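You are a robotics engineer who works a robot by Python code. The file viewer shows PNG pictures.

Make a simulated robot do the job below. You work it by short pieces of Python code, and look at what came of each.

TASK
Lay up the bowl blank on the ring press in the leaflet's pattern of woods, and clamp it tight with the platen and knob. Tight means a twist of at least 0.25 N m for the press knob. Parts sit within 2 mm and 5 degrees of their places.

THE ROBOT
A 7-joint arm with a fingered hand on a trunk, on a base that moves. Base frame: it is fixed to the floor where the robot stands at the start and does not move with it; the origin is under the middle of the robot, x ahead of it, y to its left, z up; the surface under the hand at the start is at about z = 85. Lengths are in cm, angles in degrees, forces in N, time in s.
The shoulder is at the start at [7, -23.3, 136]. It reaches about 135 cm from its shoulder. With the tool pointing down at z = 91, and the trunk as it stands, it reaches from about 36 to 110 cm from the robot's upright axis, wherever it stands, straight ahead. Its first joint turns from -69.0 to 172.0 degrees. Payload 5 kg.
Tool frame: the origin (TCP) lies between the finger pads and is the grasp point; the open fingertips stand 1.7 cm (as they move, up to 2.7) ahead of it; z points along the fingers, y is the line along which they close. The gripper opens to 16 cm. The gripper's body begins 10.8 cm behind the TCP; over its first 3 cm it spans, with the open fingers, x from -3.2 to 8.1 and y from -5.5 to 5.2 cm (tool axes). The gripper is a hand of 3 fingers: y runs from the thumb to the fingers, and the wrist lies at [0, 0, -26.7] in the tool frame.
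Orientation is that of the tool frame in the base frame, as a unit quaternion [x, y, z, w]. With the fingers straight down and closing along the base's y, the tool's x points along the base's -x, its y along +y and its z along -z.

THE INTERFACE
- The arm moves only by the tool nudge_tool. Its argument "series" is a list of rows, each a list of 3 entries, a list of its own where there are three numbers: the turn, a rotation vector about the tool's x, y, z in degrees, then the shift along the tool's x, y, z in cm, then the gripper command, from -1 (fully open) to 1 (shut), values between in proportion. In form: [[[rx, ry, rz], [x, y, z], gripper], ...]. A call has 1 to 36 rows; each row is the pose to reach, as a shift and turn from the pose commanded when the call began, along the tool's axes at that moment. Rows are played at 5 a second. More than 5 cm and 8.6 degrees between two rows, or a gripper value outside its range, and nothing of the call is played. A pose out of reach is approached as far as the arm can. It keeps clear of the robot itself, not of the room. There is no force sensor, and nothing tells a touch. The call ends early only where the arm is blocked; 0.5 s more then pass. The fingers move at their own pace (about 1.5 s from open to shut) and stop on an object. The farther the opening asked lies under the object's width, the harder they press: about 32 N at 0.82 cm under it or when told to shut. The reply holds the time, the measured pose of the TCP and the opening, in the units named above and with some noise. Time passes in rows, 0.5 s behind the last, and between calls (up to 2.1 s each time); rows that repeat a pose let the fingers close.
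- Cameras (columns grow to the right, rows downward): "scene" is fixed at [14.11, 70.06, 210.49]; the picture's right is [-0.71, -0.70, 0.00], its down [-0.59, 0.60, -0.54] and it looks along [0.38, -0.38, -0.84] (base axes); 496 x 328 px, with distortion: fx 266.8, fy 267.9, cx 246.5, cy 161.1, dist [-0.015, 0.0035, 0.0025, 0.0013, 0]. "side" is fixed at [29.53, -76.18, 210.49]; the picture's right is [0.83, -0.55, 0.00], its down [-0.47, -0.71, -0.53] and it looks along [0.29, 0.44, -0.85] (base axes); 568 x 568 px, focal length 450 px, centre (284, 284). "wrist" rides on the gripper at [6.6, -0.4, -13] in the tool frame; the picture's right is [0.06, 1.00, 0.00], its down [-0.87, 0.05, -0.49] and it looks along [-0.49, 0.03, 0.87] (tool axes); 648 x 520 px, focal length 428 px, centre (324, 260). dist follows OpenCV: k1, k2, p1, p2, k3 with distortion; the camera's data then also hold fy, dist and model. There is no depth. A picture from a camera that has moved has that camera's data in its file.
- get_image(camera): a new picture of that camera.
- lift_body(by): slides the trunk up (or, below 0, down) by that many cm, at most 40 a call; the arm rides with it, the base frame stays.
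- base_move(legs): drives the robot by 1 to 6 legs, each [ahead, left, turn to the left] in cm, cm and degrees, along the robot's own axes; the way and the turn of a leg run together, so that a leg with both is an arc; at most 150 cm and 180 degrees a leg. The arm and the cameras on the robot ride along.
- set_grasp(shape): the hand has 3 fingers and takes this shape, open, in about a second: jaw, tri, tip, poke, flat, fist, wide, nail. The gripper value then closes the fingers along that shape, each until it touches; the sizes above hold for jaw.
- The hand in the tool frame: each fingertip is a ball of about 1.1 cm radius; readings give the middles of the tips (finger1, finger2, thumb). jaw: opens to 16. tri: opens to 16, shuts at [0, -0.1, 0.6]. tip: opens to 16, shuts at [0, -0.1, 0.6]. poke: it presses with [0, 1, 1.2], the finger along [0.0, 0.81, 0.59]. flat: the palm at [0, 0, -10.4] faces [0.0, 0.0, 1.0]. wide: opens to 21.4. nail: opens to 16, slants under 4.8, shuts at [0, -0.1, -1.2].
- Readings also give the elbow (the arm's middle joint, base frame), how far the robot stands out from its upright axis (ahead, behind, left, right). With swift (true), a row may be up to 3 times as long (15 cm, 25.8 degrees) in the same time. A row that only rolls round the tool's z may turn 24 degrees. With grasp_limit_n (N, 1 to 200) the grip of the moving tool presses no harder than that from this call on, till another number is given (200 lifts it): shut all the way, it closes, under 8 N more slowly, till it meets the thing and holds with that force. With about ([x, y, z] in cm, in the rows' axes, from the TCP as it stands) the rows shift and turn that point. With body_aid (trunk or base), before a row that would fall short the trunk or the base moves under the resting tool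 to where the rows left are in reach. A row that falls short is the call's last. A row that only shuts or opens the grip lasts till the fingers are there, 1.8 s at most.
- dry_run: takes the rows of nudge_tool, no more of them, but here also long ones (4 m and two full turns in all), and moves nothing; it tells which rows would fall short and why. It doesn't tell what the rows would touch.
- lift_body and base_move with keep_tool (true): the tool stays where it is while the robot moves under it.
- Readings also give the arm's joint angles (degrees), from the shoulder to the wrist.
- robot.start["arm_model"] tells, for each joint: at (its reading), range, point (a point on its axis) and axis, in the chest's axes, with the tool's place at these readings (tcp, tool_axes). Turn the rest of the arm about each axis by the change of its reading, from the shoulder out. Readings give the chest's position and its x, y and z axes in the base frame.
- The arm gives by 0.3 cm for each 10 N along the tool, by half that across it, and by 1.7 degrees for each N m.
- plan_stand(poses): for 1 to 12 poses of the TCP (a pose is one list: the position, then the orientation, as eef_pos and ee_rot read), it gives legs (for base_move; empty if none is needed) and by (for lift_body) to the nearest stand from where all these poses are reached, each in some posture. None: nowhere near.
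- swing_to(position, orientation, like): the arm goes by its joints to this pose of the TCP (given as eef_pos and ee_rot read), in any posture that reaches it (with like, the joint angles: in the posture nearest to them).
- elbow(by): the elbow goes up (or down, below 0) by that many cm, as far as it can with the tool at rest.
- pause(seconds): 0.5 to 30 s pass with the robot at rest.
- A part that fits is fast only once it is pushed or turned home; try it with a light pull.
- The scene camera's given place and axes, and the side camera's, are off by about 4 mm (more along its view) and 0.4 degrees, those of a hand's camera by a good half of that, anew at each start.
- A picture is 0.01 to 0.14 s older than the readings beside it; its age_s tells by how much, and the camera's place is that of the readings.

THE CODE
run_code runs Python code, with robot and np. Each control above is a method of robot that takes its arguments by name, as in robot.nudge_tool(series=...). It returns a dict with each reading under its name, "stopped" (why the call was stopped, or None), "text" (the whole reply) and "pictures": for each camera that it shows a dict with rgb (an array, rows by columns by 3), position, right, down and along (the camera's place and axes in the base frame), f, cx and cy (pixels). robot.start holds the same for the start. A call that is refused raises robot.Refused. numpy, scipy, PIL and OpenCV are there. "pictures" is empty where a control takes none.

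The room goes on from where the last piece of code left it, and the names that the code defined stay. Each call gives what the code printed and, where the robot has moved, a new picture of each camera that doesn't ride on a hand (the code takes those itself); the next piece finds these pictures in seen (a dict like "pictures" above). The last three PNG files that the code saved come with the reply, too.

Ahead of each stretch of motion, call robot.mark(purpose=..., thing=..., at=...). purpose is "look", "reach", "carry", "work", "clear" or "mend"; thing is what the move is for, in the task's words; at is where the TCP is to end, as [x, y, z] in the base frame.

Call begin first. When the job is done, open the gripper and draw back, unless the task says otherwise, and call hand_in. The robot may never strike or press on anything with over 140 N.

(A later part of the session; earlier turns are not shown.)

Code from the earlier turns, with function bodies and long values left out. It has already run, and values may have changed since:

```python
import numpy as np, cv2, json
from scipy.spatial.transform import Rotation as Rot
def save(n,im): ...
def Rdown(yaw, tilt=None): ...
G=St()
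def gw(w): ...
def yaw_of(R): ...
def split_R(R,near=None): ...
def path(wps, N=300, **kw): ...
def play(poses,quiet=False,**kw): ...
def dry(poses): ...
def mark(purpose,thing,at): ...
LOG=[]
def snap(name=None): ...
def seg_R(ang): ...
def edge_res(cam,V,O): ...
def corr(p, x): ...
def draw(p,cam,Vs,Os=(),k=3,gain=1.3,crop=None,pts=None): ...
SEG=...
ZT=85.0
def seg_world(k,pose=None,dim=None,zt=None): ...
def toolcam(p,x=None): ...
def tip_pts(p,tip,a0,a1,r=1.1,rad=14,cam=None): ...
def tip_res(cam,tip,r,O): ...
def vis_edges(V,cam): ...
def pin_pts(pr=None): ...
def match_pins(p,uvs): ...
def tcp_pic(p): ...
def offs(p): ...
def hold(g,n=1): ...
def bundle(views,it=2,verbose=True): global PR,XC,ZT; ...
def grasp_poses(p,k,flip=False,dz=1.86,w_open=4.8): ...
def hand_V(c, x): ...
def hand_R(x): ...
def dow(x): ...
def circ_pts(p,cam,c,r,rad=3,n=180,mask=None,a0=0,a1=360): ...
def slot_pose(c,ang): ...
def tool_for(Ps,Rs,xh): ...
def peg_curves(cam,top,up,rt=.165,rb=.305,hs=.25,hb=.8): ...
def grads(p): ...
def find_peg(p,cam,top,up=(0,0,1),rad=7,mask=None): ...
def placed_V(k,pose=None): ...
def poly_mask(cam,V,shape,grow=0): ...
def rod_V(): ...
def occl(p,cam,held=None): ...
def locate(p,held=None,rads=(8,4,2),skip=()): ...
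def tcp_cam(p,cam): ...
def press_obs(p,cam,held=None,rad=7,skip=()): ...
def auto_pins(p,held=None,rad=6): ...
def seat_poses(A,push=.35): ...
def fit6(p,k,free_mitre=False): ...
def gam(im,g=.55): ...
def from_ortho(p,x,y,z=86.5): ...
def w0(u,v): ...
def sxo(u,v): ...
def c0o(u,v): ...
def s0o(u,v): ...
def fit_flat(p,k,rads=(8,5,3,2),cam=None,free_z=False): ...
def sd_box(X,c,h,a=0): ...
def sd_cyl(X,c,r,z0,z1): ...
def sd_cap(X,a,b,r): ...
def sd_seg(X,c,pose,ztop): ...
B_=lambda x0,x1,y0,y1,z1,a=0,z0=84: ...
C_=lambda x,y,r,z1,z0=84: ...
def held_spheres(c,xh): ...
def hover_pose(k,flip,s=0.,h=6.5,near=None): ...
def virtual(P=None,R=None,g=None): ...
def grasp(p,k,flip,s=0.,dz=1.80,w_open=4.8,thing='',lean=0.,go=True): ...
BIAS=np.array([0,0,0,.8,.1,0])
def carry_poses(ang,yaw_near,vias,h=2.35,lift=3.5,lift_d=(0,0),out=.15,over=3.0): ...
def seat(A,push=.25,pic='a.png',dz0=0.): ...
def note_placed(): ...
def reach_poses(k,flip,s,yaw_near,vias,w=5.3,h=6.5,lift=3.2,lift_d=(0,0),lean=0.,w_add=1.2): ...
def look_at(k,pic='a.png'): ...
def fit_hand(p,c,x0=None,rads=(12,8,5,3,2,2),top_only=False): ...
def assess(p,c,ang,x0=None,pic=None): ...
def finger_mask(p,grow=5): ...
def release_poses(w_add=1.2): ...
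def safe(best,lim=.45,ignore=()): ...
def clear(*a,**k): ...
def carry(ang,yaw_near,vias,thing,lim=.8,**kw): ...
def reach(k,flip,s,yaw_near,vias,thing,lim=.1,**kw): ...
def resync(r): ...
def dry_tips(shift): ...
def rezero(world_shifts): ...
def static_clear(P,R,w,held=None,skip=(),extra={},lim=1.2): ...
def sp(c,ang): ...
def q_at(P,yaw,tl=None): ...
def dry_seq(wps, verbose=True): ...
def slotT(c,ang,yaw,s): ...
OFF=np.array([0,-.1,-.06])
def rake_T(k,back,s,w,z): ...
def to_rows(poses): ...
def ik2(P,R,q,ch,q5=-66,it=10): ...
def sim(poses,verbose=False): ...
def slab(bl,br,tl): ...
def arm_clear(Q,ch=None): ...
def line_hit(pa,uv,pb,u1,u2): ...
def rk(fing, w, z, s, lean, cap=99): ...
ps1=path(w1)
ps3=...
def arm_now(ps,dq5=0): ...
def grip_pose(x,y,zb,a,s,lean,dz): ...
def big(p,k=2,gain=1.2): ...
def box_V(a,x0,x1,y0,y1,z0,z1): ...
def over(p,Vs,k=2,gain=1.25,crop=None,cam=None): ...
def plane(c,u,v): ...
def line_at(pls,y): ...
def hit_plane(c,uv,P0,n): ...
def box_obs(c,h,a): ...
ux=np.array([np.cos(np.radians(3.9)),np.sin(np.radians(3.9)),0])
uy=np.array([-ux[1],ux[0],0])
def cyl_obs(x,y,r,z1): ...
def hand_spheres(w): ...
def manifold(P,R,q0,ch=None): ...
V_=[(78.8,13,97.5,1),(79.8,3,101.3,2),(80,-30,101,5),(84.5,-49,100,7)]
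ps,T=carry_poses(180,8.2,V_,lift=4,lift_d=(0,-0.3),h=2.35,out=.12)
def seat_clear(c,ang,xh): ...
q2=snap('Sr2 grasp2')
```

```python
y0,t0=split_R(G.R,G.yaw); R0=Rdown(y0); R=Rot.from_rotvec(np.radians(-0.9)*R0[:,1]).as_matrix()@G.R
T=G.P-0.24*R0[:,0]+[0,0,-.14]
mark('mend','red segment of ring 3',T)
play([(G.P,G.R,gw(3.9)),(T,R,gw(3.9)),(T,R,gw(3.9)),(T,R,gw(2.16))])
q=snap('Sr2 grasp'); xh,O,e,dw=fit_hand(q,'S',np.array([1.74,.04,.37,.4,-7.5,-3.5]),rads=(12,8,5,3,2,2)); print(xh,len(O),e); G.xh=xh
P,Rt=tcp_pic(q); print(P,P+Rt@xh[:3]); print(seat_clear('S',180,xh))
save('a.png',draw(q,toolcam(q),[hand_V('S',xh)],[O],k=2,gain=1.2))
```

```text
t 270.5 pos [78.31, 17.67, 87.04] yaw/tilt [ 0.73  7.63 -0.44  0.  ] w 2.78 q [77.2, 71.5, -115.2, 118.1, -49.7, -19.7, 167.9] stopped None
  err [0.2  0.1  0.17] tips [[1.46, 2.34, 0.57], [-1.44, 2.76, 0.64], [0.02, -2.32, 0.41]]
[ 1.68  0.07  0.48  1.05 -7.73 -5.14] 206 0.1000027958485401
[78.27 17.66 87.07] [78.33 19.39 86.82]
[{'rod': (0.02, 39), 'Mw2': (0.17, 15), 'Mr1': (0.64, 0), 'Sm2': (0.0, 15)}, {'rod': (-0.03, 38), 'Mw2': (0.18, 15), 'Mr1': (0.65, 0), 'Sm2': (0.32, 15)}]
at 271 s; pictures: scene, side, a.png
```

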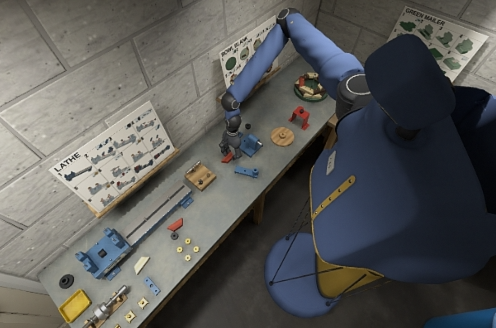

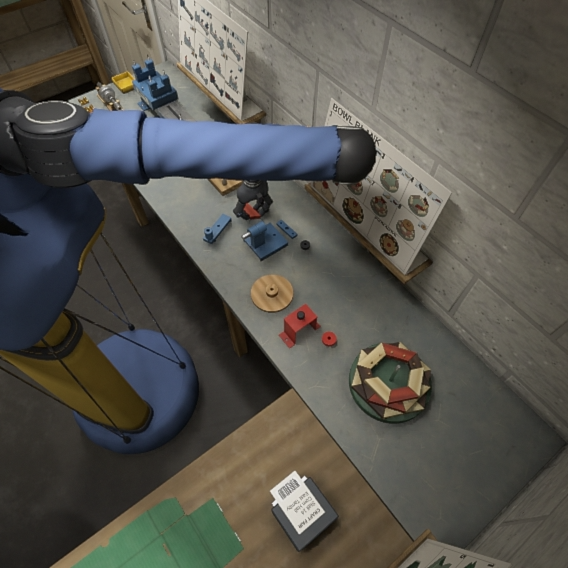

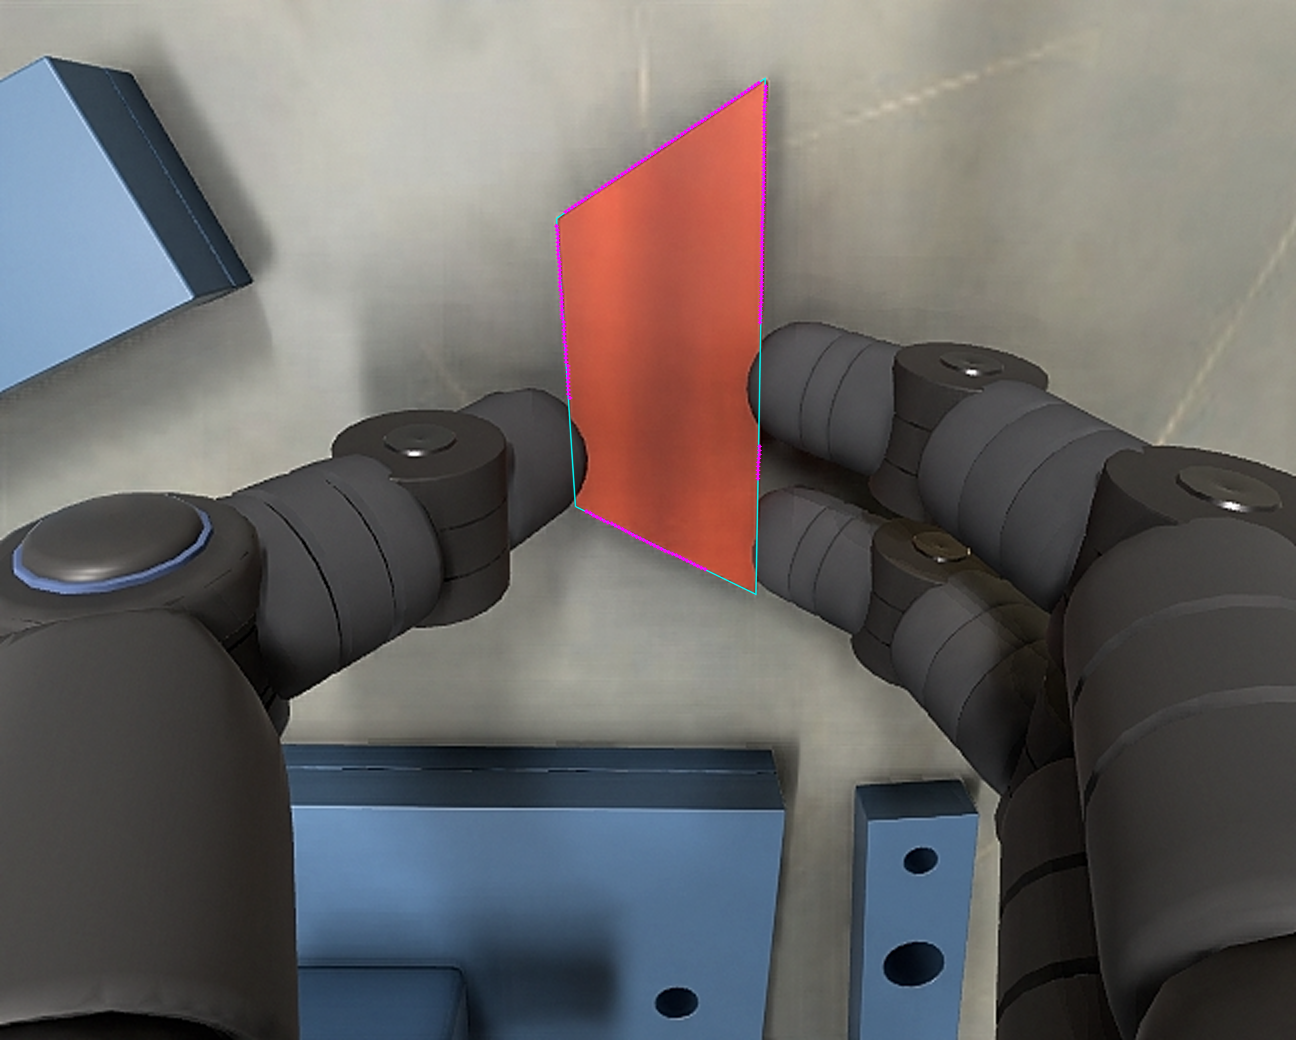

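```python
Ps,a=slot_pose('S',180); mark('carry','red segment of ring 3',tool_for(Ps,seg_R(a),G.xh-BIAS)[0])
y0,t0=split_R(G.R,G.yaw); play(path([(G.P+[0.1,0,2.2],y0,t0,G.g,2.0)]))
q=snap('Sr2 lifted'); xh,O,e,dw=fit_hand(q,'S',G.xh,rads=(8,5,3,2,2)); print(xh,len(O),e); G.xh=xh
print(seat_clear('S',180,xh)); save('a.png',draw(q,toolcam(q),[hand_V('S',xh)],[O],k=2,gain=1.2))
```

```text
t 271.4 pos [78.02, 17.49, 88.93] yaw/tilt [0.73 7.78 0.05 0.  ] w 2.74 q [78.3, 72.6, -114.0, 119.4, -52.0, -18.6, 168.9] stopped None
  err [-0.19 -0.08 -0.14] tips [[1.46, 2.34, 0.57], [-1.52, 2.55, 0.54], [-0.04, -2.36, 0.57]]
[ 1.68  0.04  0.49  1.33 -7.54 -4.73] 205 0.09981124149462595
[{'rod': (0.04, 39), 'Mw2': (0.21, 15), 'Mr1': (0.66, 0), 'Sm2': (0.04, 15)}, {'rod': (-0.0, 38), 'Mw2': (0.23, 15), 'Mr1': (0.68, 0), 'Sm2': (0.37, 15)}]
at 271 s; pictures: scene, side, a.png
```

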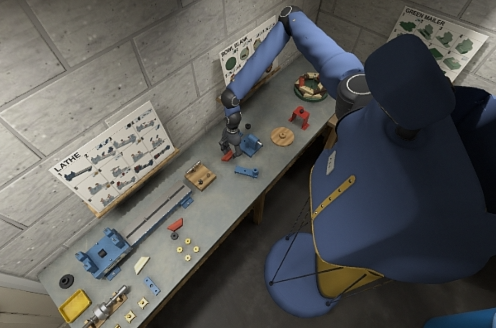

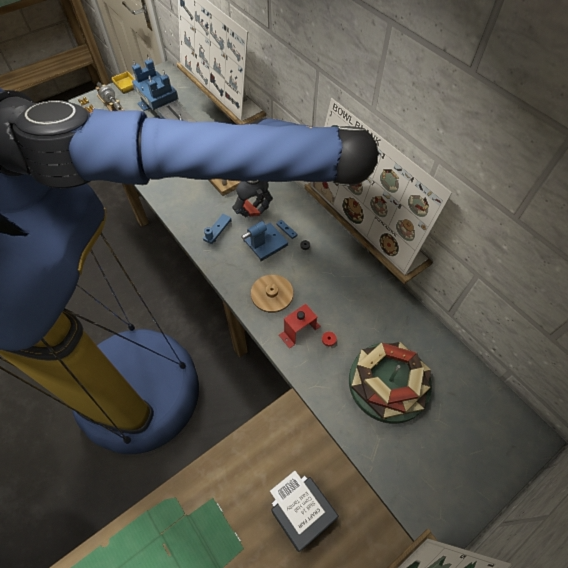

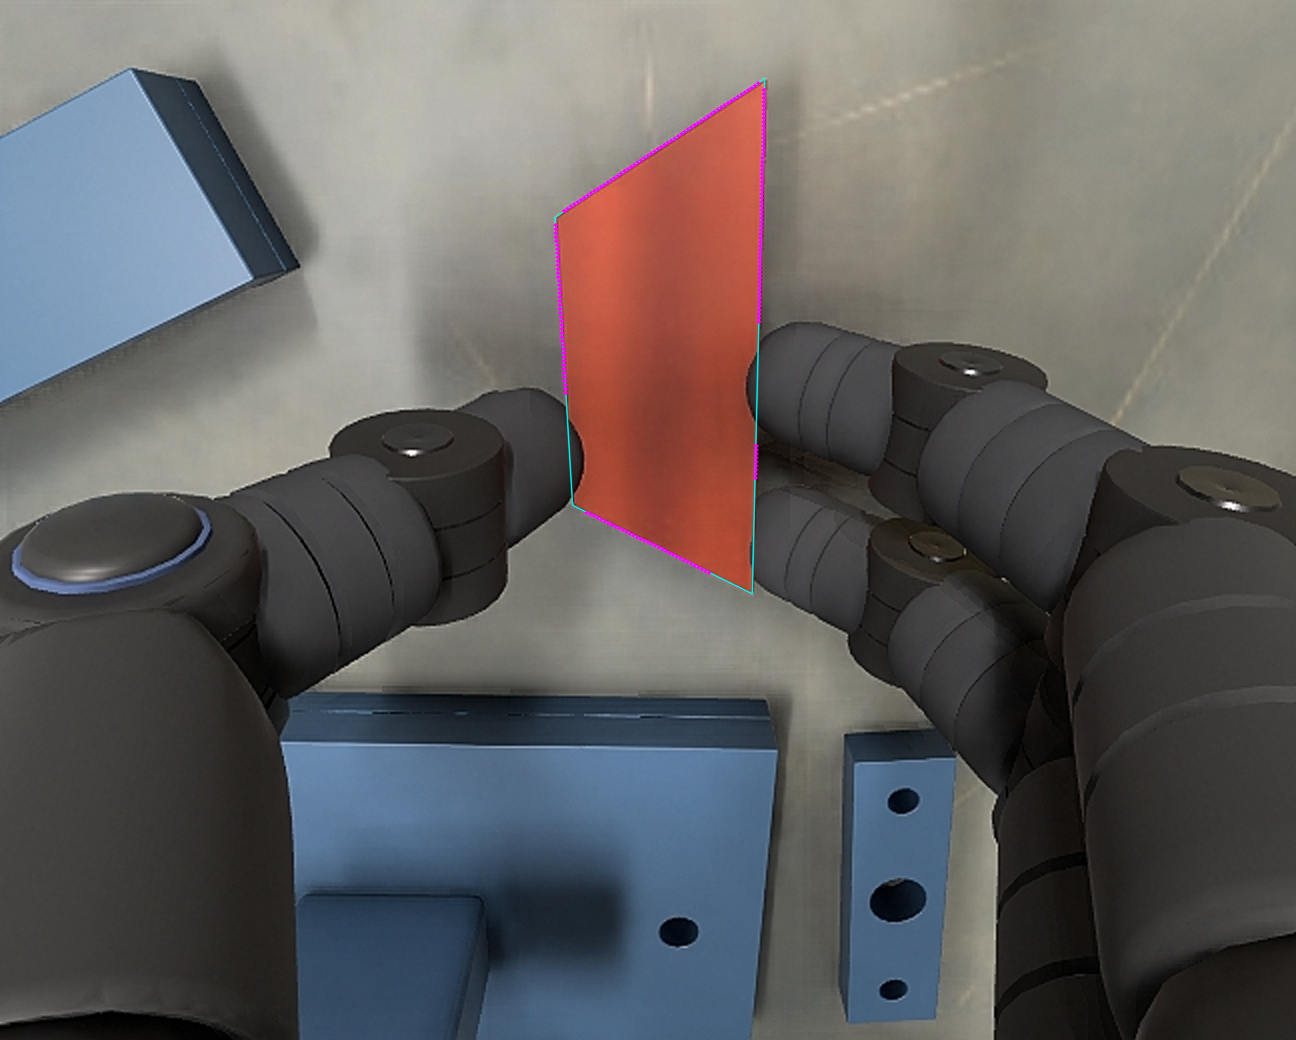

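```python
XH_true=G.xh.copy(); G.xh=G.xh+np.array([0,0,0,0,-1.2,0]); print(seat_clear('S',180,G.xh))
A=carry(180,8.2,V_,'red segment of ring 3',lim=.4,lift=3,lift_d=(0,-0.3),h=2.35,out=.1); print(A['ok'])
```

```text
[{'rod': (0.15, 39), 'Mw2': (0.14, 15), 'Mr1': (0.66, 0), 'Sm2': (0.05, 15)}, {'rod': (0.09, 38), 'Mw2': (0.16, 15), 'Mr1': (0.67, 0), 'Sm2': (0.38, 15)}]
 clearance {'rod': (0.56, 21, 'hand37'), 'Sm2': (0.82, 21, 'piece')}
sim rows 22 min [  71.   73. -117.   69.  -66.  -18.   82.] max [ 90. 121. -96. 126. -55.  19. 169.] end [  90.  116. -117.   69.  -65.   18.   82.] err 0.0 elbow [ 47. -51. 149.]
t 276.8 pos [84.42, -57.73, 95.9] yaw/tilt [3.33 8.84 0.34 0.  ] w 2.74 q [82.4, 115.3, -116.2, 71.8, -59.4, 21.6, 85.7] stopped None
  err [-0.07 -0.01 -0.05] tips [[1.46, 2.34, 0.57], [-1.52, 2.55, 0.54], [-0.04, -2.36, 0.57]]
 in hand [ 1.67  0.04  0.47  0.04 -6.29 -4.3 ] 206 0.22 []
 locate: shift [-0.1   0.06  0.02] turn [-0.23  0.12 -0.08] pegs [[-0.3, 0.4], [0.2, -0.6]] rim 0 edges {'Lm1': (3, 0.84), 'Lw2': (16, 1.08), 'Lm2': (30, 0.49), 'Lw3': (4, 0.38), 'Mw2': (19, 1.17), 'Mm1': (18, 0.14), 'Mr1': (52, 0.24), 'Mm2': (41, 0.59), 'Mw1': (19, 0.65), 'Sr1': (12, 0.49), 'Sm1': (43, 0.45), 'Sm2': (40, 0.73)}
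 piece - seat (along, outward, up) [-0.12 -0.05  2.35] turn [ 1.23  2.23 -0.83] tcp-cmd [-0.18  0.02 -0.08]
True
at 277 s; pictures: scene, side, a.png
```

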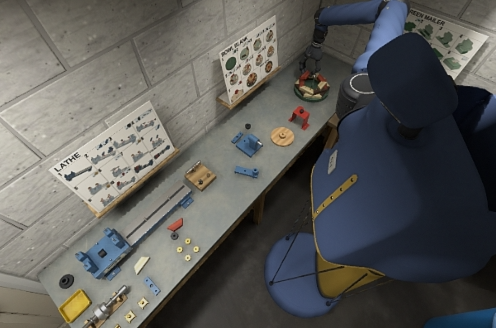

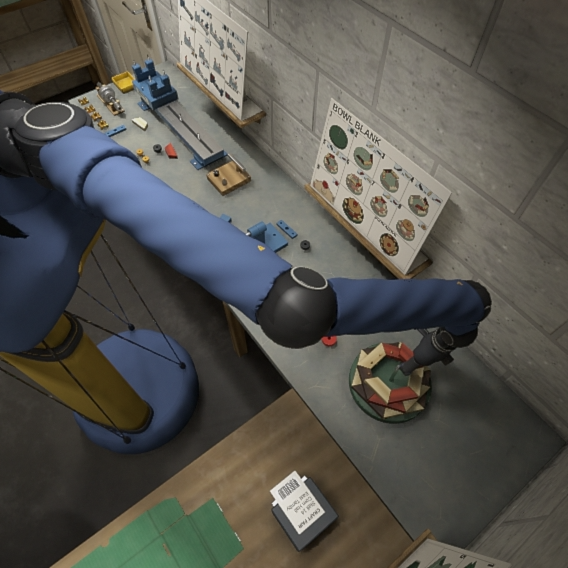

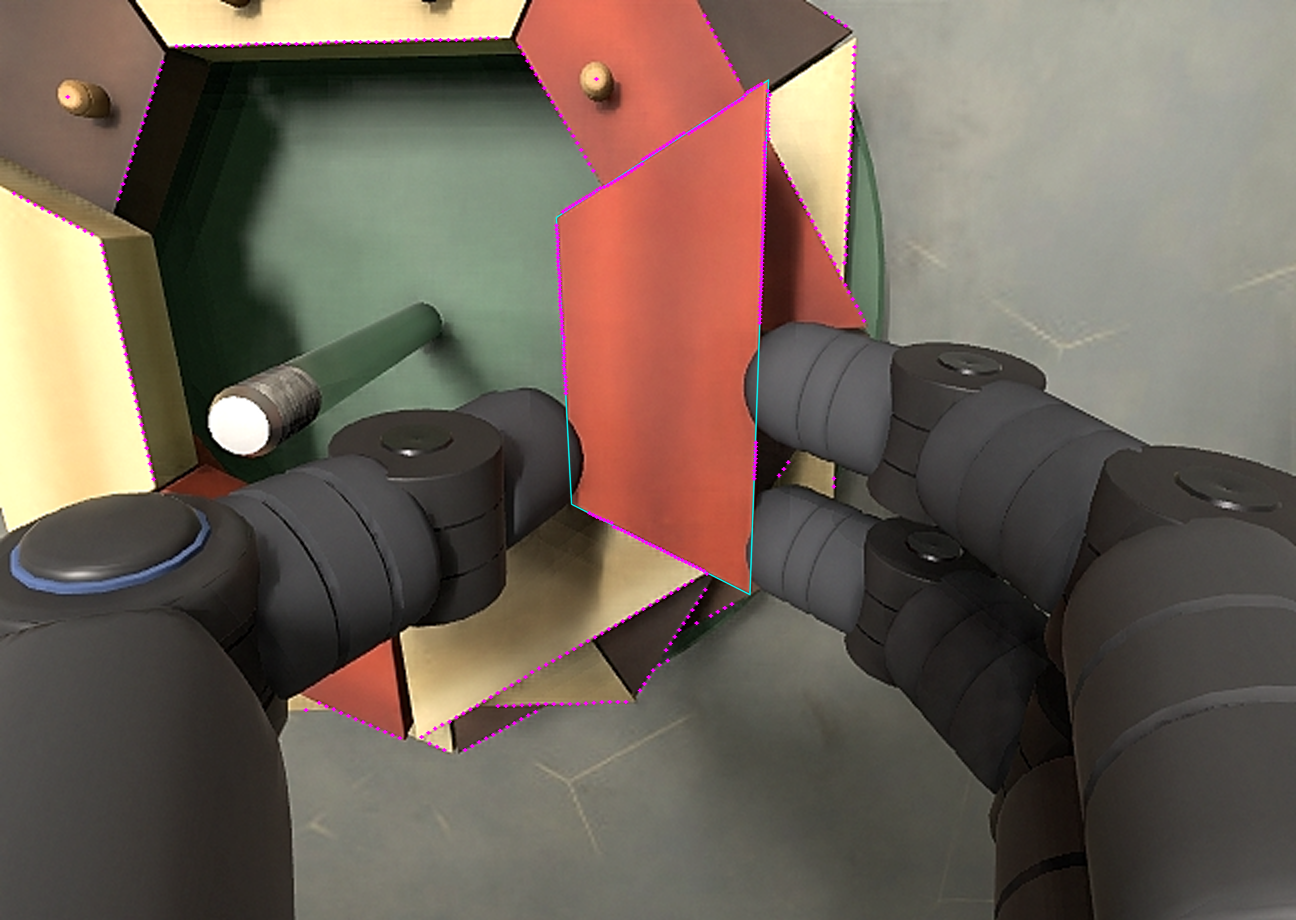

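```python
A['xh']=np.array([1.67,.04,.48,1.0,-8.5,-4.35])
seat(A,pic='b.png',push=.25); print(static_clear(G.B['P'],G.B['R'],2.8,lim=1))
```

```text
t 278.6 pos [84.61, -57.86, 93.66] yaw/tilt [3.98 8.76 0.14 0.  ] w 2.74 q [85.6, 114.2, -120.9, 69.9, -57.4, 21.4, 85.0] stopped None
  err [ 0.03 -0.03  0.29] tips [[1.46, 2.34, 0.57], [-1.52, 2.55, 0.54], [-0.04, -2.36, 0.57]]
 in hand [ 1.45  0.06  0.49  1.32 -5.1  -4.62] 140 0.07 []
 locate: shift [-0.1  -0.03 -0.02] turn [ 0.05 -0.04  0.06] pegs [[-0.3, -0.7]] rim 0 edges {'Lm1': (2, 1.2), 'Lw2': (21, 0.84), 'Lm2': (32, 0.19), 'Mw2': (18, 1.39), 'Mm1': (18, 0.26), 'Mr1': (66, 0.88), 'Mw1': (23, 1.34), 'Sr1': (7, 0.84), 'Sm1': (28, 1.26), 'Sm2': (50, 0.88)}
 piece - seat (along, outward, up) [0.25 0.08 0.02] turn [0.44 3.44 0.35] tcp-cmd [-0.09 -0.    0.23]
{'rod': (0.2, 39), 'Mw2': (0.21, 15), 'Mr1': (0.72, 0), 'Sm2': (0.09, 30)}
at 279 s; pictures: scene, side, b.png
```

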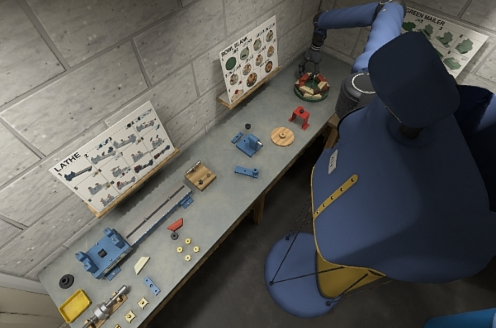

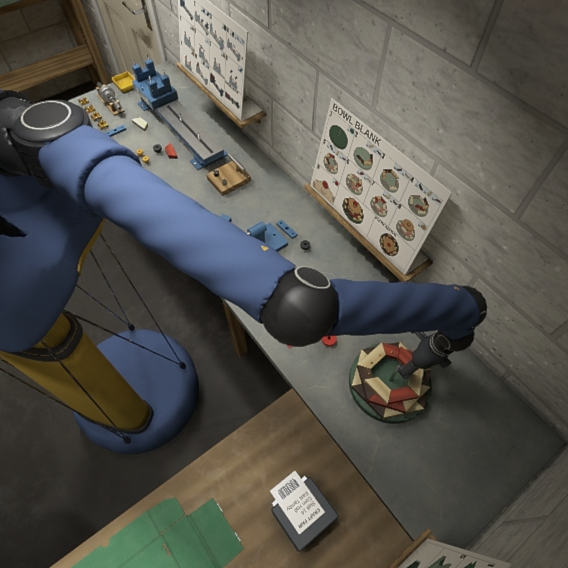

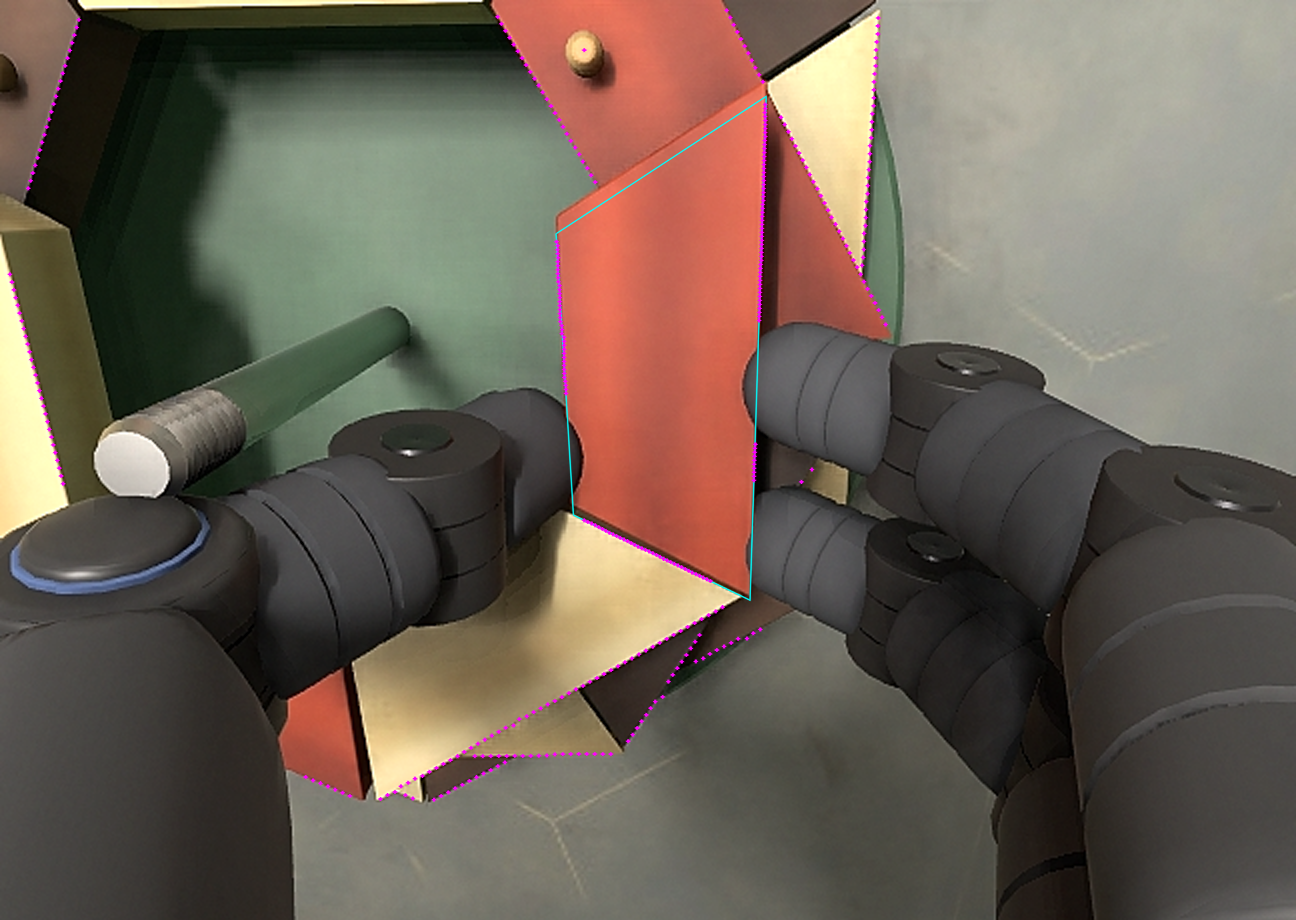

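```python
note_placed()
def nt(k):
    x,y,a=SEG[k]; r=np.radians(a); return np.array([x,y,0.]),np.array([np.cos(r),np.sin(r),0]),np.array([-np.sin(r),np.cos(r),0])
def tip_pose(k,n_,t_,yaw,lean,w,z,which='f1'):
    C,n,t=nt(k); R0=Rdown(yaw); R=Rdown(yaw,lean*R0[:,1]); tip={'f1':np.array([1.5,w/2+.95,.65]),'th':np.array([0,-w/2-1.05,.5])}[which]
    P=C+n_*n+t_*t-R@tip; P[2]=z; return P,R
yw=332.5; w=6.5
Pa,Ra=tip_pose('Sr3',3.0,-3.0,yw,5,w,87.15); Pb,_=tip_pose('Sr3',0.85,-4.0,yw,5,w,87.15)
print(Pa,static_clear(Pa,Ra,w,lim=2.5)); print(Pb,static_clear(Pb,Ra,w,lim=2.5,skip=('Sr3',)))
C,n,t=nt('Sr3')
for dc,da in(((-.85,-.5),-17),((-.55,-.35),-23)):
    c=C+dc[0]*n+dc[1]*t; a=SEG['Sr3'][2]+da; P,R=grip_pose(c[0],c[1],ZT,a+2,-1.85,5,1.95); print(da,P,static_clear(P,R,4.6,lim=2.5,skip=('Sr3',)))
def travel(V_,T,yw,tl,w,w_add=1.0,lift=5,lift_d=(0,0)):
    rel=release_poses(w_add)
    with virtual(*rel[-1]):
        y0,t0=split_R(G.R,G.yaw); pts=[G.P+[*lift_d,lift]]+[np.array(v[:3],float) for v in V_]+[T]
        s_=np.r_[0,np.cumsum(np.linalg.norm(np.diff(pts,axis=0),axis=1))]; s_/=s_[-1]
        wps=[(pts[0],y0,t0,G.g,2.5)]+[(pts[i+1],(v[3] if len(v)>3 else y0+(yw-y0)*s_[i+1]),t0*(1-s_[i+1])+tl*s_[i+1],G.g+(gw(w)-G.g)*(min(1,1.3*s_[i+1]) if i else 0)) for i,v in enumerate(V_)]+[(T,yw,tl,gw(w))]
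        ps=path(wps); clear(ps,lim=2.5); arm_clear(sim(ps))
    return rel,ps
V_=[(84,-53,100.5,20),(79,-28,101.2,90),(76.5,3,101.5,175),(69,36,100,268),(65.5,54,97.5,320)]
T3=Pa+[0,0,6.3]-OFF
rel,ps=travel(V_,T3,yw,5*Rdown(yw)[:,1],w,w_add=.9,lift_d=(0.1,-0.35))
print([(p[0].round(1).tolist(),round(yaw_of(p[1]))) for p in ps]); arm_now(ps)
dry(rel+ps[1::2]+[ps[-1],(Pa,Ra,.2),(Pb,Ra,.2)])
```

```text
[66.   60.47 87.15] {'bed': (0.85, 9), 'bedfoot': (1.69, 19), 'bknob': (2.4, 30), 'nuts': (1.73, 33), 'Sr3': (0.32, 0)}
[63.73 59.76 87.15] {'nuts': (0.56, 32)}
-17 [66.28 61.12 86.99] {'bed': (0.69, 9), 'bknob': (2.11, 31), 'nuts': (2.49, 35)}
-23 [66.41 61.31 86.99] {'bed': (0.74, 9), 'bedfoot': (2.45, 20), 'bknob': (1.51, 32)}
 clearance {'rod': (0.25, 0, 'hand38'), 'Lm2': (2.23, 0, 'hand15'), 'Mw2': (0.5, 0, 'hand15'), 'Mr1': (0.97, 0, 'hand0'), 'Sm2': (0.34, 0, 'hand30'), 'Sr2': (0.2, 0, 'hand15')}
sim rows 45 min [  83.   22. -121.   68.  -67.  -18. -127.] max [  91.  121. -107.  131.  -63.   18.   82.] end [  84.   22. -111.   99.  -66.  -13. -127.] err 0.0 elbow [ 82.  23. 145.]
 arm {'wall': 9.2, 'leaflet': 10.6, 'leaflet2': 9.8}
[([84.6, -58.0, 94.6], 4), ([84.7, -58.2, 96.9], 4), ([84.6, -57.7, 99.1], 6), ([84.4, -55.6, 100.0], 12), ([84.0, -52.9, 100.5], 20), ([83.5, -50.1, 100.7], 28), ([82.9, -47.3, 100.8], 36), ([82.3, -44.4, 100.9], 44), ([81.6, -41.5, 101.0], 52), ([80.9, -38.6, 101.0], 61), ([80.3, -35.6, 101.1], 69), ([79.7, -32.7, 101.1], 77), ([79.2, -29.7, 101.2], 85), ([78.9, -26.8, 101.2], 93), ([78.6, -23.8, 101.3], 102), ([78.3, -20.9, 101.3], 110), ([78.1, -17.9, 101.3], 118), ([77.9, -14.9, 101.4], 126), ([77.7, -11.9, 101.4], 134), ([77.5, -8.9, 101.4], 142), ([77.3, -6.0, 101.5], 150), ([77.1, -3.0, 101.5], 159), ([76.8, -0.1, 101.5], 167), ([76.5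, 2.9, 101.5], 175), ([76.1, 5.8, 101.5], -177), ([75.6, 8.7, 101.4], -169), ([75.0, 11.6, 101.4], -161), ([74.4, 14.5, 101.3], -153), ([73.7, 17.4, 101.1], -145), ([72.9, 20.3, 101.0], -137), ([72.2, 23.2, 100.9], -129), ([71.4, 26.0, 100.7], -120), ([70.7, 28.9, 100.5], -112), ([70.0, 31.8, 100.3], -104), ([69.3, 34.6, 100.1], -96), ([68.7, 37.4, 99.9], -88), ([68.0, 40.1, 99.7], -80), ([67.4, 42.7, 99.4], -71), ([66.7, 45.4, 99.1], -63), ([66.1, 48.1, 98.7], -55), ([65.7, 51.0, 98.2], -47), ([65.5, 54.4, 97.4], -39), ([65.7, 57.8, 95.6], -32), ([65.9, 59.8, 94.1], -29), ([66.0, 60.6, 93.5], -27)]
 as is: end [  76.   24.  -98.   98.  -75.  -18. -131.] arm {'wall': 10.0, 'leaflet': 5.7, 'leaflet2': 10.2}
27 would fall short: row 22, 23, 24, 25, 26, 27 (row 22: joint 5, 7 at its end (1 is at the shoulder); short by 1.3 cm and 83.0 degrees; another posture of the arm reaches the last pose; with body_aid the robot looks for a place from which the rows are in reach)
fingertips at the last pose, as now bent (base frame): [[66.5, 60.0, 86.7], [65.3, 57.3, 86.4], [61.6, 60.9, 86.7]]
at 279 s; pictures: scene, side
```

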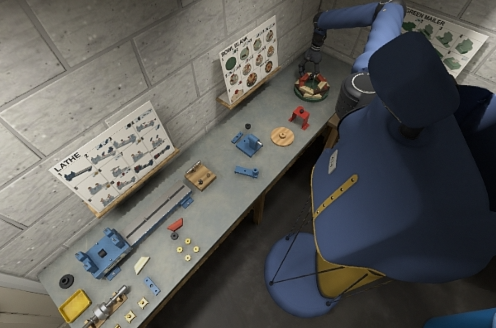

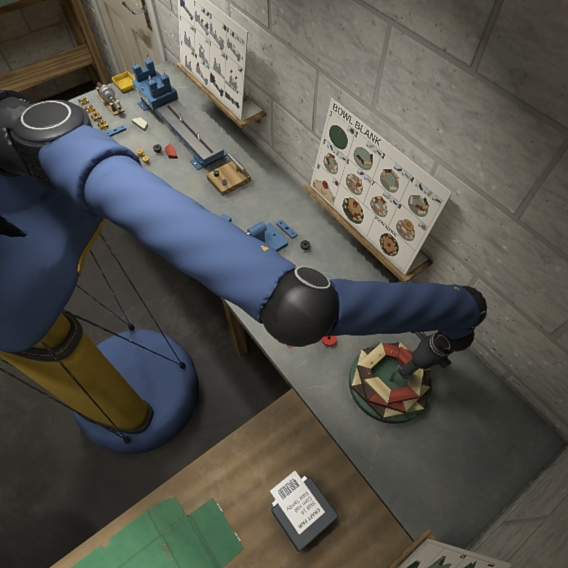

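```python
sub=rel+ps[1::2]+[ps[-1]]
rows=to_rows(sub); print([np.round(r_[0]).tolist() for r_ in rows[15:]])
for n_ in(18,20,21,22): print(robot.dry_run(series=rows[:n_])['text'].split('\n')[0])
rows2=[[np.degrees(Rot.from_rotvec(np.radians(r_[0])).as_rotvec()).tolist(),r_[1],r_[2]] for r_ in rows]
print(robot.dry_run(series=rows2)['text'].split('\n')[0])
```

```text
[[5.0, -2.0, -203.0], [7.0, -1.0, -219.0], [9.0, -0.0, -235.0], [11.0, 1.0, -252.0], [13.0, 3.0, -268.0], [17.0, 7.0, -284.0], [-4.0, -2.0, 59.0], [-4.0, -3.0, 43.0], [-4.0, -4.0, 33.0], [-4.0, -4.0, 31.0]]
every row is in reach
every row is in reach
every row is in reach
would fall short: row 22 (row 22: joint 5, 7 at its end (1 is at the shoulder); short by 1.3 cm and 83.0 degrees; another posture of the arm reaches the last pose; with body_aid the robot looks for a place from which the rows are in reach)
would fall short: row 15, 16, 17, 18, 19, 20, 21, 22, 23, 24, 25 (row 15: joint 7 at its end (1 is at the shoulder); short by 2.8 cm and 160.0 degrees; another posture of the arm reaches the last pose; with body_aid the robot looks for a place from which the rows are in reach)
at 279 s; pictures: scene, side
```

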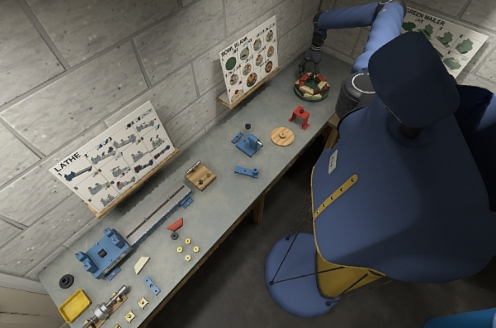

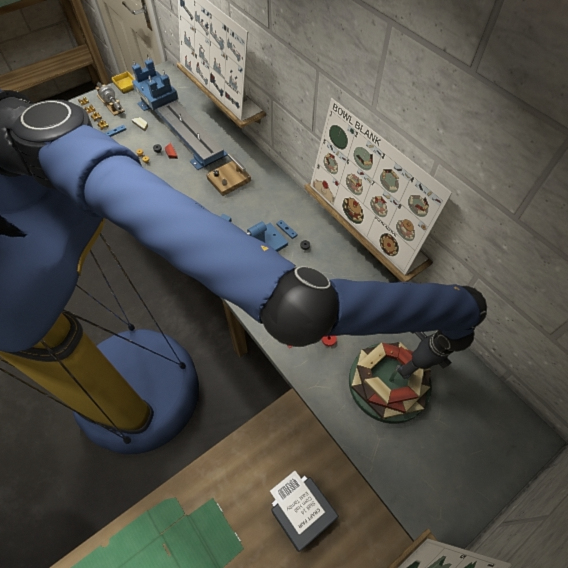

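```python
def to_rows(poses):
    rows=[]; prev=np.zeros(3)
    for P,R,g in poses:
        rv=np.degrees(Rot.from_matrix(G.R.T@R).as_rotvec()); n=np.linalg.norm(rv)
        if n>1e-3:
            alt=rv*(1-360/n)
            if np.linalg.norm(alt-prev)<np.linalg.norm(rv-prev): rv=alt
        prev=rv; rows.append([[float(v) for v in rv],[float(v) for v in G.R.T@(P-G.P)],float(np.clip(g,-1,1))])
    return rows
seenw={}
for p in LOG: seenw[round(p['read']['gripper_width']*2)/2]=p['read']['fingertips']
for k in sorted(seenw): print(k,seenw[k])
print([ (round(8*(1-p_[2]),1),p_[0].round(1).tolist()) for p_ in ps1+ps3] )
def push_sim(tr,c=3.0,mu=1.0,r=1.1):
    # tr: pusher centres in the piece's first frame (n,t); gives centre and turn
    V=np.array([[1.58,-4.17],[1.58,4.17],[-1.58,2.35],[-1.58,-2.35]])-[.15,0]; x=np.array([.15,0.]); th=0; tr=np.array(tr,float)
    pts=np.vstack([np.linspace(a,b,150) for a,b in zip(tr[:-1],tr[1:])])
    for p0,p in zip(pts[:-1],pts[1:]):
        Rm=np.array([[np.cos(th),-np.sin(th)],[np.sin(th),np.cos(th)]]); q=Rm.T@(p-x); best=None
        for a,b in zip(V,np.roll(V,-1,0)):
            u=np.clip((q-a)@(b-a)/((b-a)@(b-a)),0,1); cpt=a+u*(b-a); d=np.linalg.norm(q-cpt)
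            if best is None or d<best[0]: best=(d,cpt)
        d,cpt=best
        if d>=r: continue
        nn=(cpt-q)/d; tt=np.array([-nn[1],nn[0]]); rp=np.array([-cpt[1],cpt[0]]); M=np.eye(2)+np.outer(rp,rp)/c**2
        v=nn*(r-d)+tt*(tt@(Rm.T@(p-p0))); f=np.linalg.solve(M,v)
        if abs(f@tt)>mu*(f@nn):
            f=nn+mu*np.sign(f@tt)*tt; f*=(r-d)/(nn@M@f)
        x=x+Rm@f; th+=rp@f/c**2
    Rm=np.array([[np.cos(th),-np.sin(th)],[np.sin(th),np.cos(th)]]); cen=x-Rm@[.15,0]
    return cen.round(2),round(np.degrees(th),1),(Rm.T@(pts[-1]-cen)).round(2)
for t0,dt,dn in((0,1.5,3.2),(-.4,1.5,3.2),(0.2,.8,3.0),(0.5,0,3.0),(0,1,3)):
    print(t0,dt,dn,[push_sim([(-3.05,t0),(-2.68,t0),(-2.68+dn,t0+dt)],c,mu) for c,mu in((3.4,1),(2.3,1),(3,.5))])
print([push_sim([(3.0,-3),(.85,-4)],c,mu,1.08) for c,mu in((3.4,1),(2.3,1),(3,.5))])
```

```text
2.5 [[1.46, 2.34, 0.57], [-1.52, 2.55, 0.54], [-0.04, -2.36, 0.57]]
3.0 [[1.46, 2.34, 0.57], [-1.44, 2.76, 0.64], [0.02, -2.32, 0.41]]
4.5 [[1.52, 3.45, 0.65], [-1.44, 3.52, 0.59], [0.0, -3.6, 0.56]]
5.0 [[1.5, 3.5, 0.72], [-1.52, 3.49, 0.66], [0.01, -3.7, 0.53]]
5.5 [[1.51, 3.57, 0.63], [-1.48, 3.58, 0.63], [0.08, -3.78, 0.39]]
6.0 [[1.5, 3.68, 0.63], [-1.53, 3.84, 0.59], [0.0, -4.57, 0.51]]
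16.0 [[1.54, 8.99, 0.64], [-1.46, 9.05, 0.58], [0.02, -9.22, 0.53]]
[(np.float64(16.0), [90.0, 16.3, 92.4]), (np.float64(16.0), [90.7, 16.5, 90.8]), (np.float64(16.0), [90.8, 16.5, 89.4]), (np.float64(16.0), [90.8, 16.5, 88.0]), (np.float64(16.0), [90.8, 16.5, 87.1]), (np.float64(5.9), [87.6, 16.1, 86.9]), (np.float64(5.5), [88.1, 16.8, 86.9]), (np.float64(5.2), [88.4, 17.3, 86.9])]
0 1.5 3.2 [(array([3.19, 1.19]), np.float64(-11.1), array([-2.68, -0.21])), (array([3.17, 0.93]), np.float64(-20.6), array([-2.68, -0.4 ])), (array([3.17, 1.05]), np.float64(-13.2), array([-2.68, -0.17]))]
-0.4 1.5 3.2 [(array([3.24, 1.34]), np.float64(-5.7), array([-2.68, -0.51])), (array([3.27, 1.2 ]), np.float64(-10.7), array([-2.68, -0.61])), (array([3.24, 1.29]), np.float64(-7.0), array([-2.68, -0.52]))]
0.2 0.8 3.0 [(array([2.97, 0.57]), np.float64(-8.4), array([-2.68,  0.04])), (array([2.93, 0.38]), np.float64(-15.4), array([-2.68, -0.1 ])), (array([2.96, 0.52]), np.float64(-10.3), array([-2.68,  0.  ]))]
0.5 0 3.0 [(array([ 2.94, -0.17]), np.float64(-6.2), array([-2.68,  0.38])), (array([ 2.89, -0.3 ]), np.float64(-11.4), array([-2.68,  0.28])), (array([ 2.93, -0.21]), np.float64(-7.6), array([-2.68,  0.35]))]
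0 1 3 [(array([3. , 0.8]), np.float64(-7.4), array([-2.68, -0.14])), (array([2.99, 0.62]), np.float64(-13.6), array([-2.68, -0.26])), (array([2.99, 0.75]), np.float64(-9.1), array([-2.68, -0.17]))]
[(array([-0.88, -0.48]), np.float64(-16.5), array([ 2.66, -2.88])), (array([-0.53, -0.27]), np.float64(-21.7), array([ 2.66, -2.95])), (array([-0.75, -0.2 ]), np.float64(-17.3), array([ 2.66, -3.15]))]
at 279 s; pictures: none, as the robot has not moved
```

```python
yw=190
for w in(12,13,14):
    Pa,Ra=tip_pose('Sm3',-3.1,0,yw,-5,w,87.17,'th'); print(w,Pa,static_clear(Pa,Ra,w,lim=2.5))
w=13; Pa,Ra=tip_pose('Sm3',-3.1,0,yw,-5,w,87.17,'th'); Pb,_=tip_pose('Sm3',0.3,1.1,yw,-5,7,87.17,'th'); print(Pb,static_clear(Pb,Ra,7,lim=2.5,skip=('Sm3',)))
C,n,t=nt('Sm3')
for dc,da in(((3,.85),-7),((3,.6),-14)):
    c=C+dc[0]*n+dc[1]*t; a=SEG['Sm3'][2]+da; P,R=grip_pose(c[0],c[1],ZT,a-2,1.85,-5,1.97); print(da,P,[static_clear(P,R,w_,lim=2.5,skip=('Sm3',)) for w_ in(4.6,7)])
V_=[(84,-53,100.5,14),(79,-28,101.2,50),(76.5,3,101.5,92),(69,36,100.5,135),(62.5,68,99,175)]
T3=Pa+[0,0,6.0]-OFF
rel,ps=travel(V_,T3,yw,-5*Rdown(yw)[:,1],w,w_add=.9,lift_d=(0.1,-0.35))
print([(p[0].round(1).tolist(),round(yaw_of(p[1])),round(8*(1-p[2]),1)) for p in ps]); arm_now(ps)
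dry(rel+ps[1::2]+[ps[-1],(Pa,Ra,.2),(Pb,Ra,.2),(P,R,.2)])
```

```text
12 [61.22 84.92 87.17] {'bed': (1.99, 38), 'head': (0.09, 40), 'head2': (1.97, 40), 'bluebar': (-0.26, 15), 'Sm3': (0.31, 30)}
13 [60.72 84.83 87.17] {'bed': (2.2, 35), 'head': (0.5, 37), 'head2': (2.37, 40), 'bluebar': (-0.2, 15), 'Sm3': (0.31, 30)}
14 [60.23 84.74 87.17] {'bed': (2.33, 35), 'head': (0.77, 37), 'bluebar': (-0.14, 15), 'Sm3': (0.31, 30)}
[60.67 83.43 87.17] {'head': (1.48, 40), 'bluebar': (0.82, 15)}
-7 [62.59 81.93 87.01] [{'bed': (2.32, 40), 'head': (0.75, 40), 'bluebar': (2.09, 15)}, {'bed': (1.81, 40), 'head': (0.27, 40), 'head2': (2.22, 40), 'bluebar': (2.09, 15)}]
-14 [62.29 82.18 87.01] [{'head': (1.36, 40), 'bluebar': (1.44, 15)}, {'bed': (2.14, 40), 'head': (0.97, 40), 'bluebar': (1.3, 15)}]
 clearance {'rod': (0.25, 0, 'hand38'), 'head': (0.44, 34, 'hand35'), 'head2': (2.02, 33, 'hand35'), 'Lm2': (2.24, 0, 'hand15'), 'Mw2': (0.51, 0, 'hand15'), 'Mr1': (0.98, 0, 'hand0'), 'Sm2': (0.34, 0, 'hand30'), 'Sr2': (0.2, 0, 'hand15')}
sim rows 35 min [  82.   -2. -120.   63.  -67.  -15.    7.] max [  91.  121. -107.  130.  -63.   18.   82.] end [  82.   -2. -109.   63.  -65.    1.    7.] err 0.0 elbow [ 69.  42. 143.]
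 arm {'wall': 9.2, 'leaflet': 9.9, 'leaflet2': 11.4}
[([84.6, -58.0, 94.6], 4, np.float64(4.1)), ([84.7, -58.2, 97.0], 4, np.float64(4.1)), ([84.6, -57.4, 99.3], 6, np.float64(4.1)), ([84.1, -53.8, 100.4], 13, np.float64(4.1)), ([83.3, -49.0, 100.7], 20, np.float64(4.2)), ([82.3, -44.4, 100.9], 27, np.float64(4.6)), ([81.2, -39.7, 101.0], 34, np.float64(5.1)), ([80.2, -35.0, 101.1], 40, np.float64(5.7)), ([79.3, -30.3, 101.2], 47, np.float64(6.3)), ([78.7, -25.5, 101.2], 53, np.float64(6.7)), ([78.3, -20.8, 101.3], 60, np.float64(7.1)), ([78.0, -16.0, 101.4], 66, np.float64(7.5)), ([77.7, -11.2, 101.4], 73, np.float64(7.9)), ([77.4, -6.4, 101.5], 79, np.float64(8.3)), ([77.0, -1.6, 101.5], 86, np.float64(8.6)), ([76.5, 3.1, 101.5], 92, np.float64(9.0)), ([75.8, 7.9, 101.5], 98, np.float64(9.4)), ([74.8, 12.6, 101.4], 105, np.float64(9.8)), ([73.7, 17.3, 101.2], 111, np.float64(10.2)), ([72.5, 21.9, 101.1], 117, np.float64(10.6)), ([71.3, 26.5, 100.9], 123, np.float64(11.0)), ([70.1, 31.2, 100.7], 129, np.float64(11.4)), ([69.0, 35.8, 100.5], 135, np.float64(11.7)), ([68.0, 40.5, 100.3], 141, np.float64(11.9)), ([67.0, 45.2, 100.2], 147, np.float64(12.2)), ([65.9, 49.9, 100.0], 153, np.float64(12.4)), ([64.9, 54.6, 99.9], 159, np.float64(12.7)), ([63.9, 59.3, 99.6], 165, np.float64(12.8)), ([63.1, 64.0, 99.3], 171, np.float64(13.0)), ([62.4, 68.7, 98.9], 176, np.float64(13.0)), ([61.8, 73.3, 97.9], -180, np.float64(13.0)), ([61.3, 77.8, 96.4], -176, np.float64(13.0)), ([61.0, 81.7, 94.7], -173, np.float64(13.0)), ([60.8, 84.0, 93.6], -171, np.float64(13.0)), ([60.7, 84.9, 93.2], -170, np.float64(13.0))]
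 as is: end [  78.   -1. -101.   62.  -71.   -6.    3.] arm {'wall': 9.8, 'leaflet': 6.4, 'leaflet2': 10.0}
23 every row is in reach
fingertips at the last pose, as now bent (base frame): [[59.8, 80.8, 86.3], [59.7, 83.8, 86.6], [64.6, 82.1, 86.5]]
at 279 s; pictures: scene, side
```

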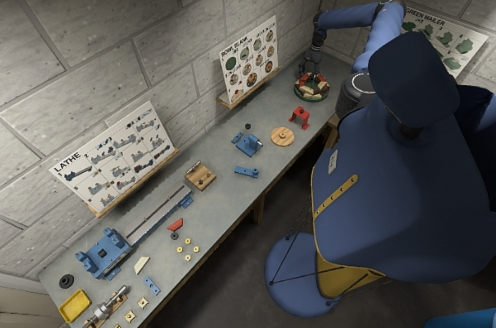

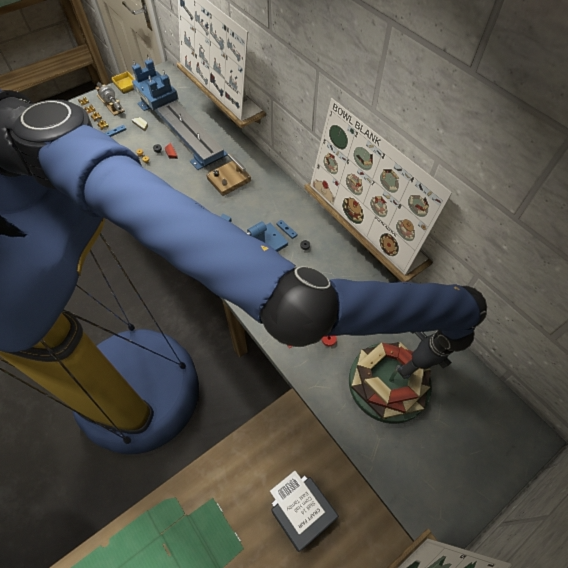

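```python
yw=195.5; w=14
Pa,Ra=tip_pose('Sm3',-3.1,0,yw,-5,w,87.17,'th'); print(Pa,static_clear(Pa,Ra,w,lim=2.5))
T3=Pa+[0,0,6.0]+1.0*n-OFF
V_=[(84,-53,100.5,14),(79,-28,101.2,51),(76.5,3,101.5,95),(69,36,100.5,139),(61.5,68,99,180)]
rel,ps=travel(V_,T3,yw,-5*Rdown(yw)[:,1],w,w_add=.9,lift_d=(0.1,-0.35)); print(len(ps)); assert safe(G.best,.15) and len(ps)<=36
mark('clear',G.thing,G.Tseat); play(rel,quiet=True); G.thing='maple segment of ring 3'; mark('reach',G.thing,T3); play(ps)
print(look_at('Sm3'))
HV=[box_V(3.9,*(lambda c:(c[0]-6,c[0]+6,c[1]-9,c[1]+9))(np.array([70.72,83.53,0])+6*ux+9*uy),91.3,95.3),box_V(5.5,54.4-4.45,54.4+4.45,87.05-1.2,87.05+1.2,ZT,86.15)]
save('b.png',over(G.W,HV))
```

```text
[60.41 83.99 87.17] {'bed': (2.32, 35), 'head': (0.73, 37), 'bluebar': (1.27, 15), 'Sm3': (0.31, 30)}
 clearance {'rod': (0.25, 0, 'hand38'), 'head': (1.53, 34, 'hand35'), 'Lm2': (2.24, 0, 'hand15'), 'Mw2': (0.51, 0, 'hand15'), 'Mr1': (0.98, 0, 'hand0'), 'Sm2': (0.34, 0, 'hand30'), 'Sr2': (0.2, 0, 'hand15')}
sim rows 35 min [  82.   -1. -120.   66.  -67.  -15.    3.] max [  91.  121. -107.  130.  -63.   18.   82.] end [  82.   -1. -109.   66.  -65.   -0.    3.] err 0.0 elbow [ 70.  42. 143.]
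 arm {'wall': 9.3, 'leaflet': 9.9, 'leaflet2': 11.6}
35
t 288.1 pos [59.43, 83.89, 93.26] yaw/tilt [195.62   4.87   1.49   0.  ] w 13.95 q [82.2, 0.4, -106.8, 69.9, -66.4, -2.2, 4.6] stopped None
  err [-0.01  0.05  0.03] tips [[1.51, 7.97, 0.73], [-1.49, 8.09, 0.66], [0.0, -8.2, 0.46]]
 found Sm3 [ 65.43  85.24 194.26] 171 0.13 was [ 65.15  85.4  194.58] offs (array([0.21, 0.05, 0.06]), array([ 0.08,  0.3 , -0.06]))
(171, np.float64(0.13232891706923966))
at 288 s; pictures: scene, side, a.png, b.png
```

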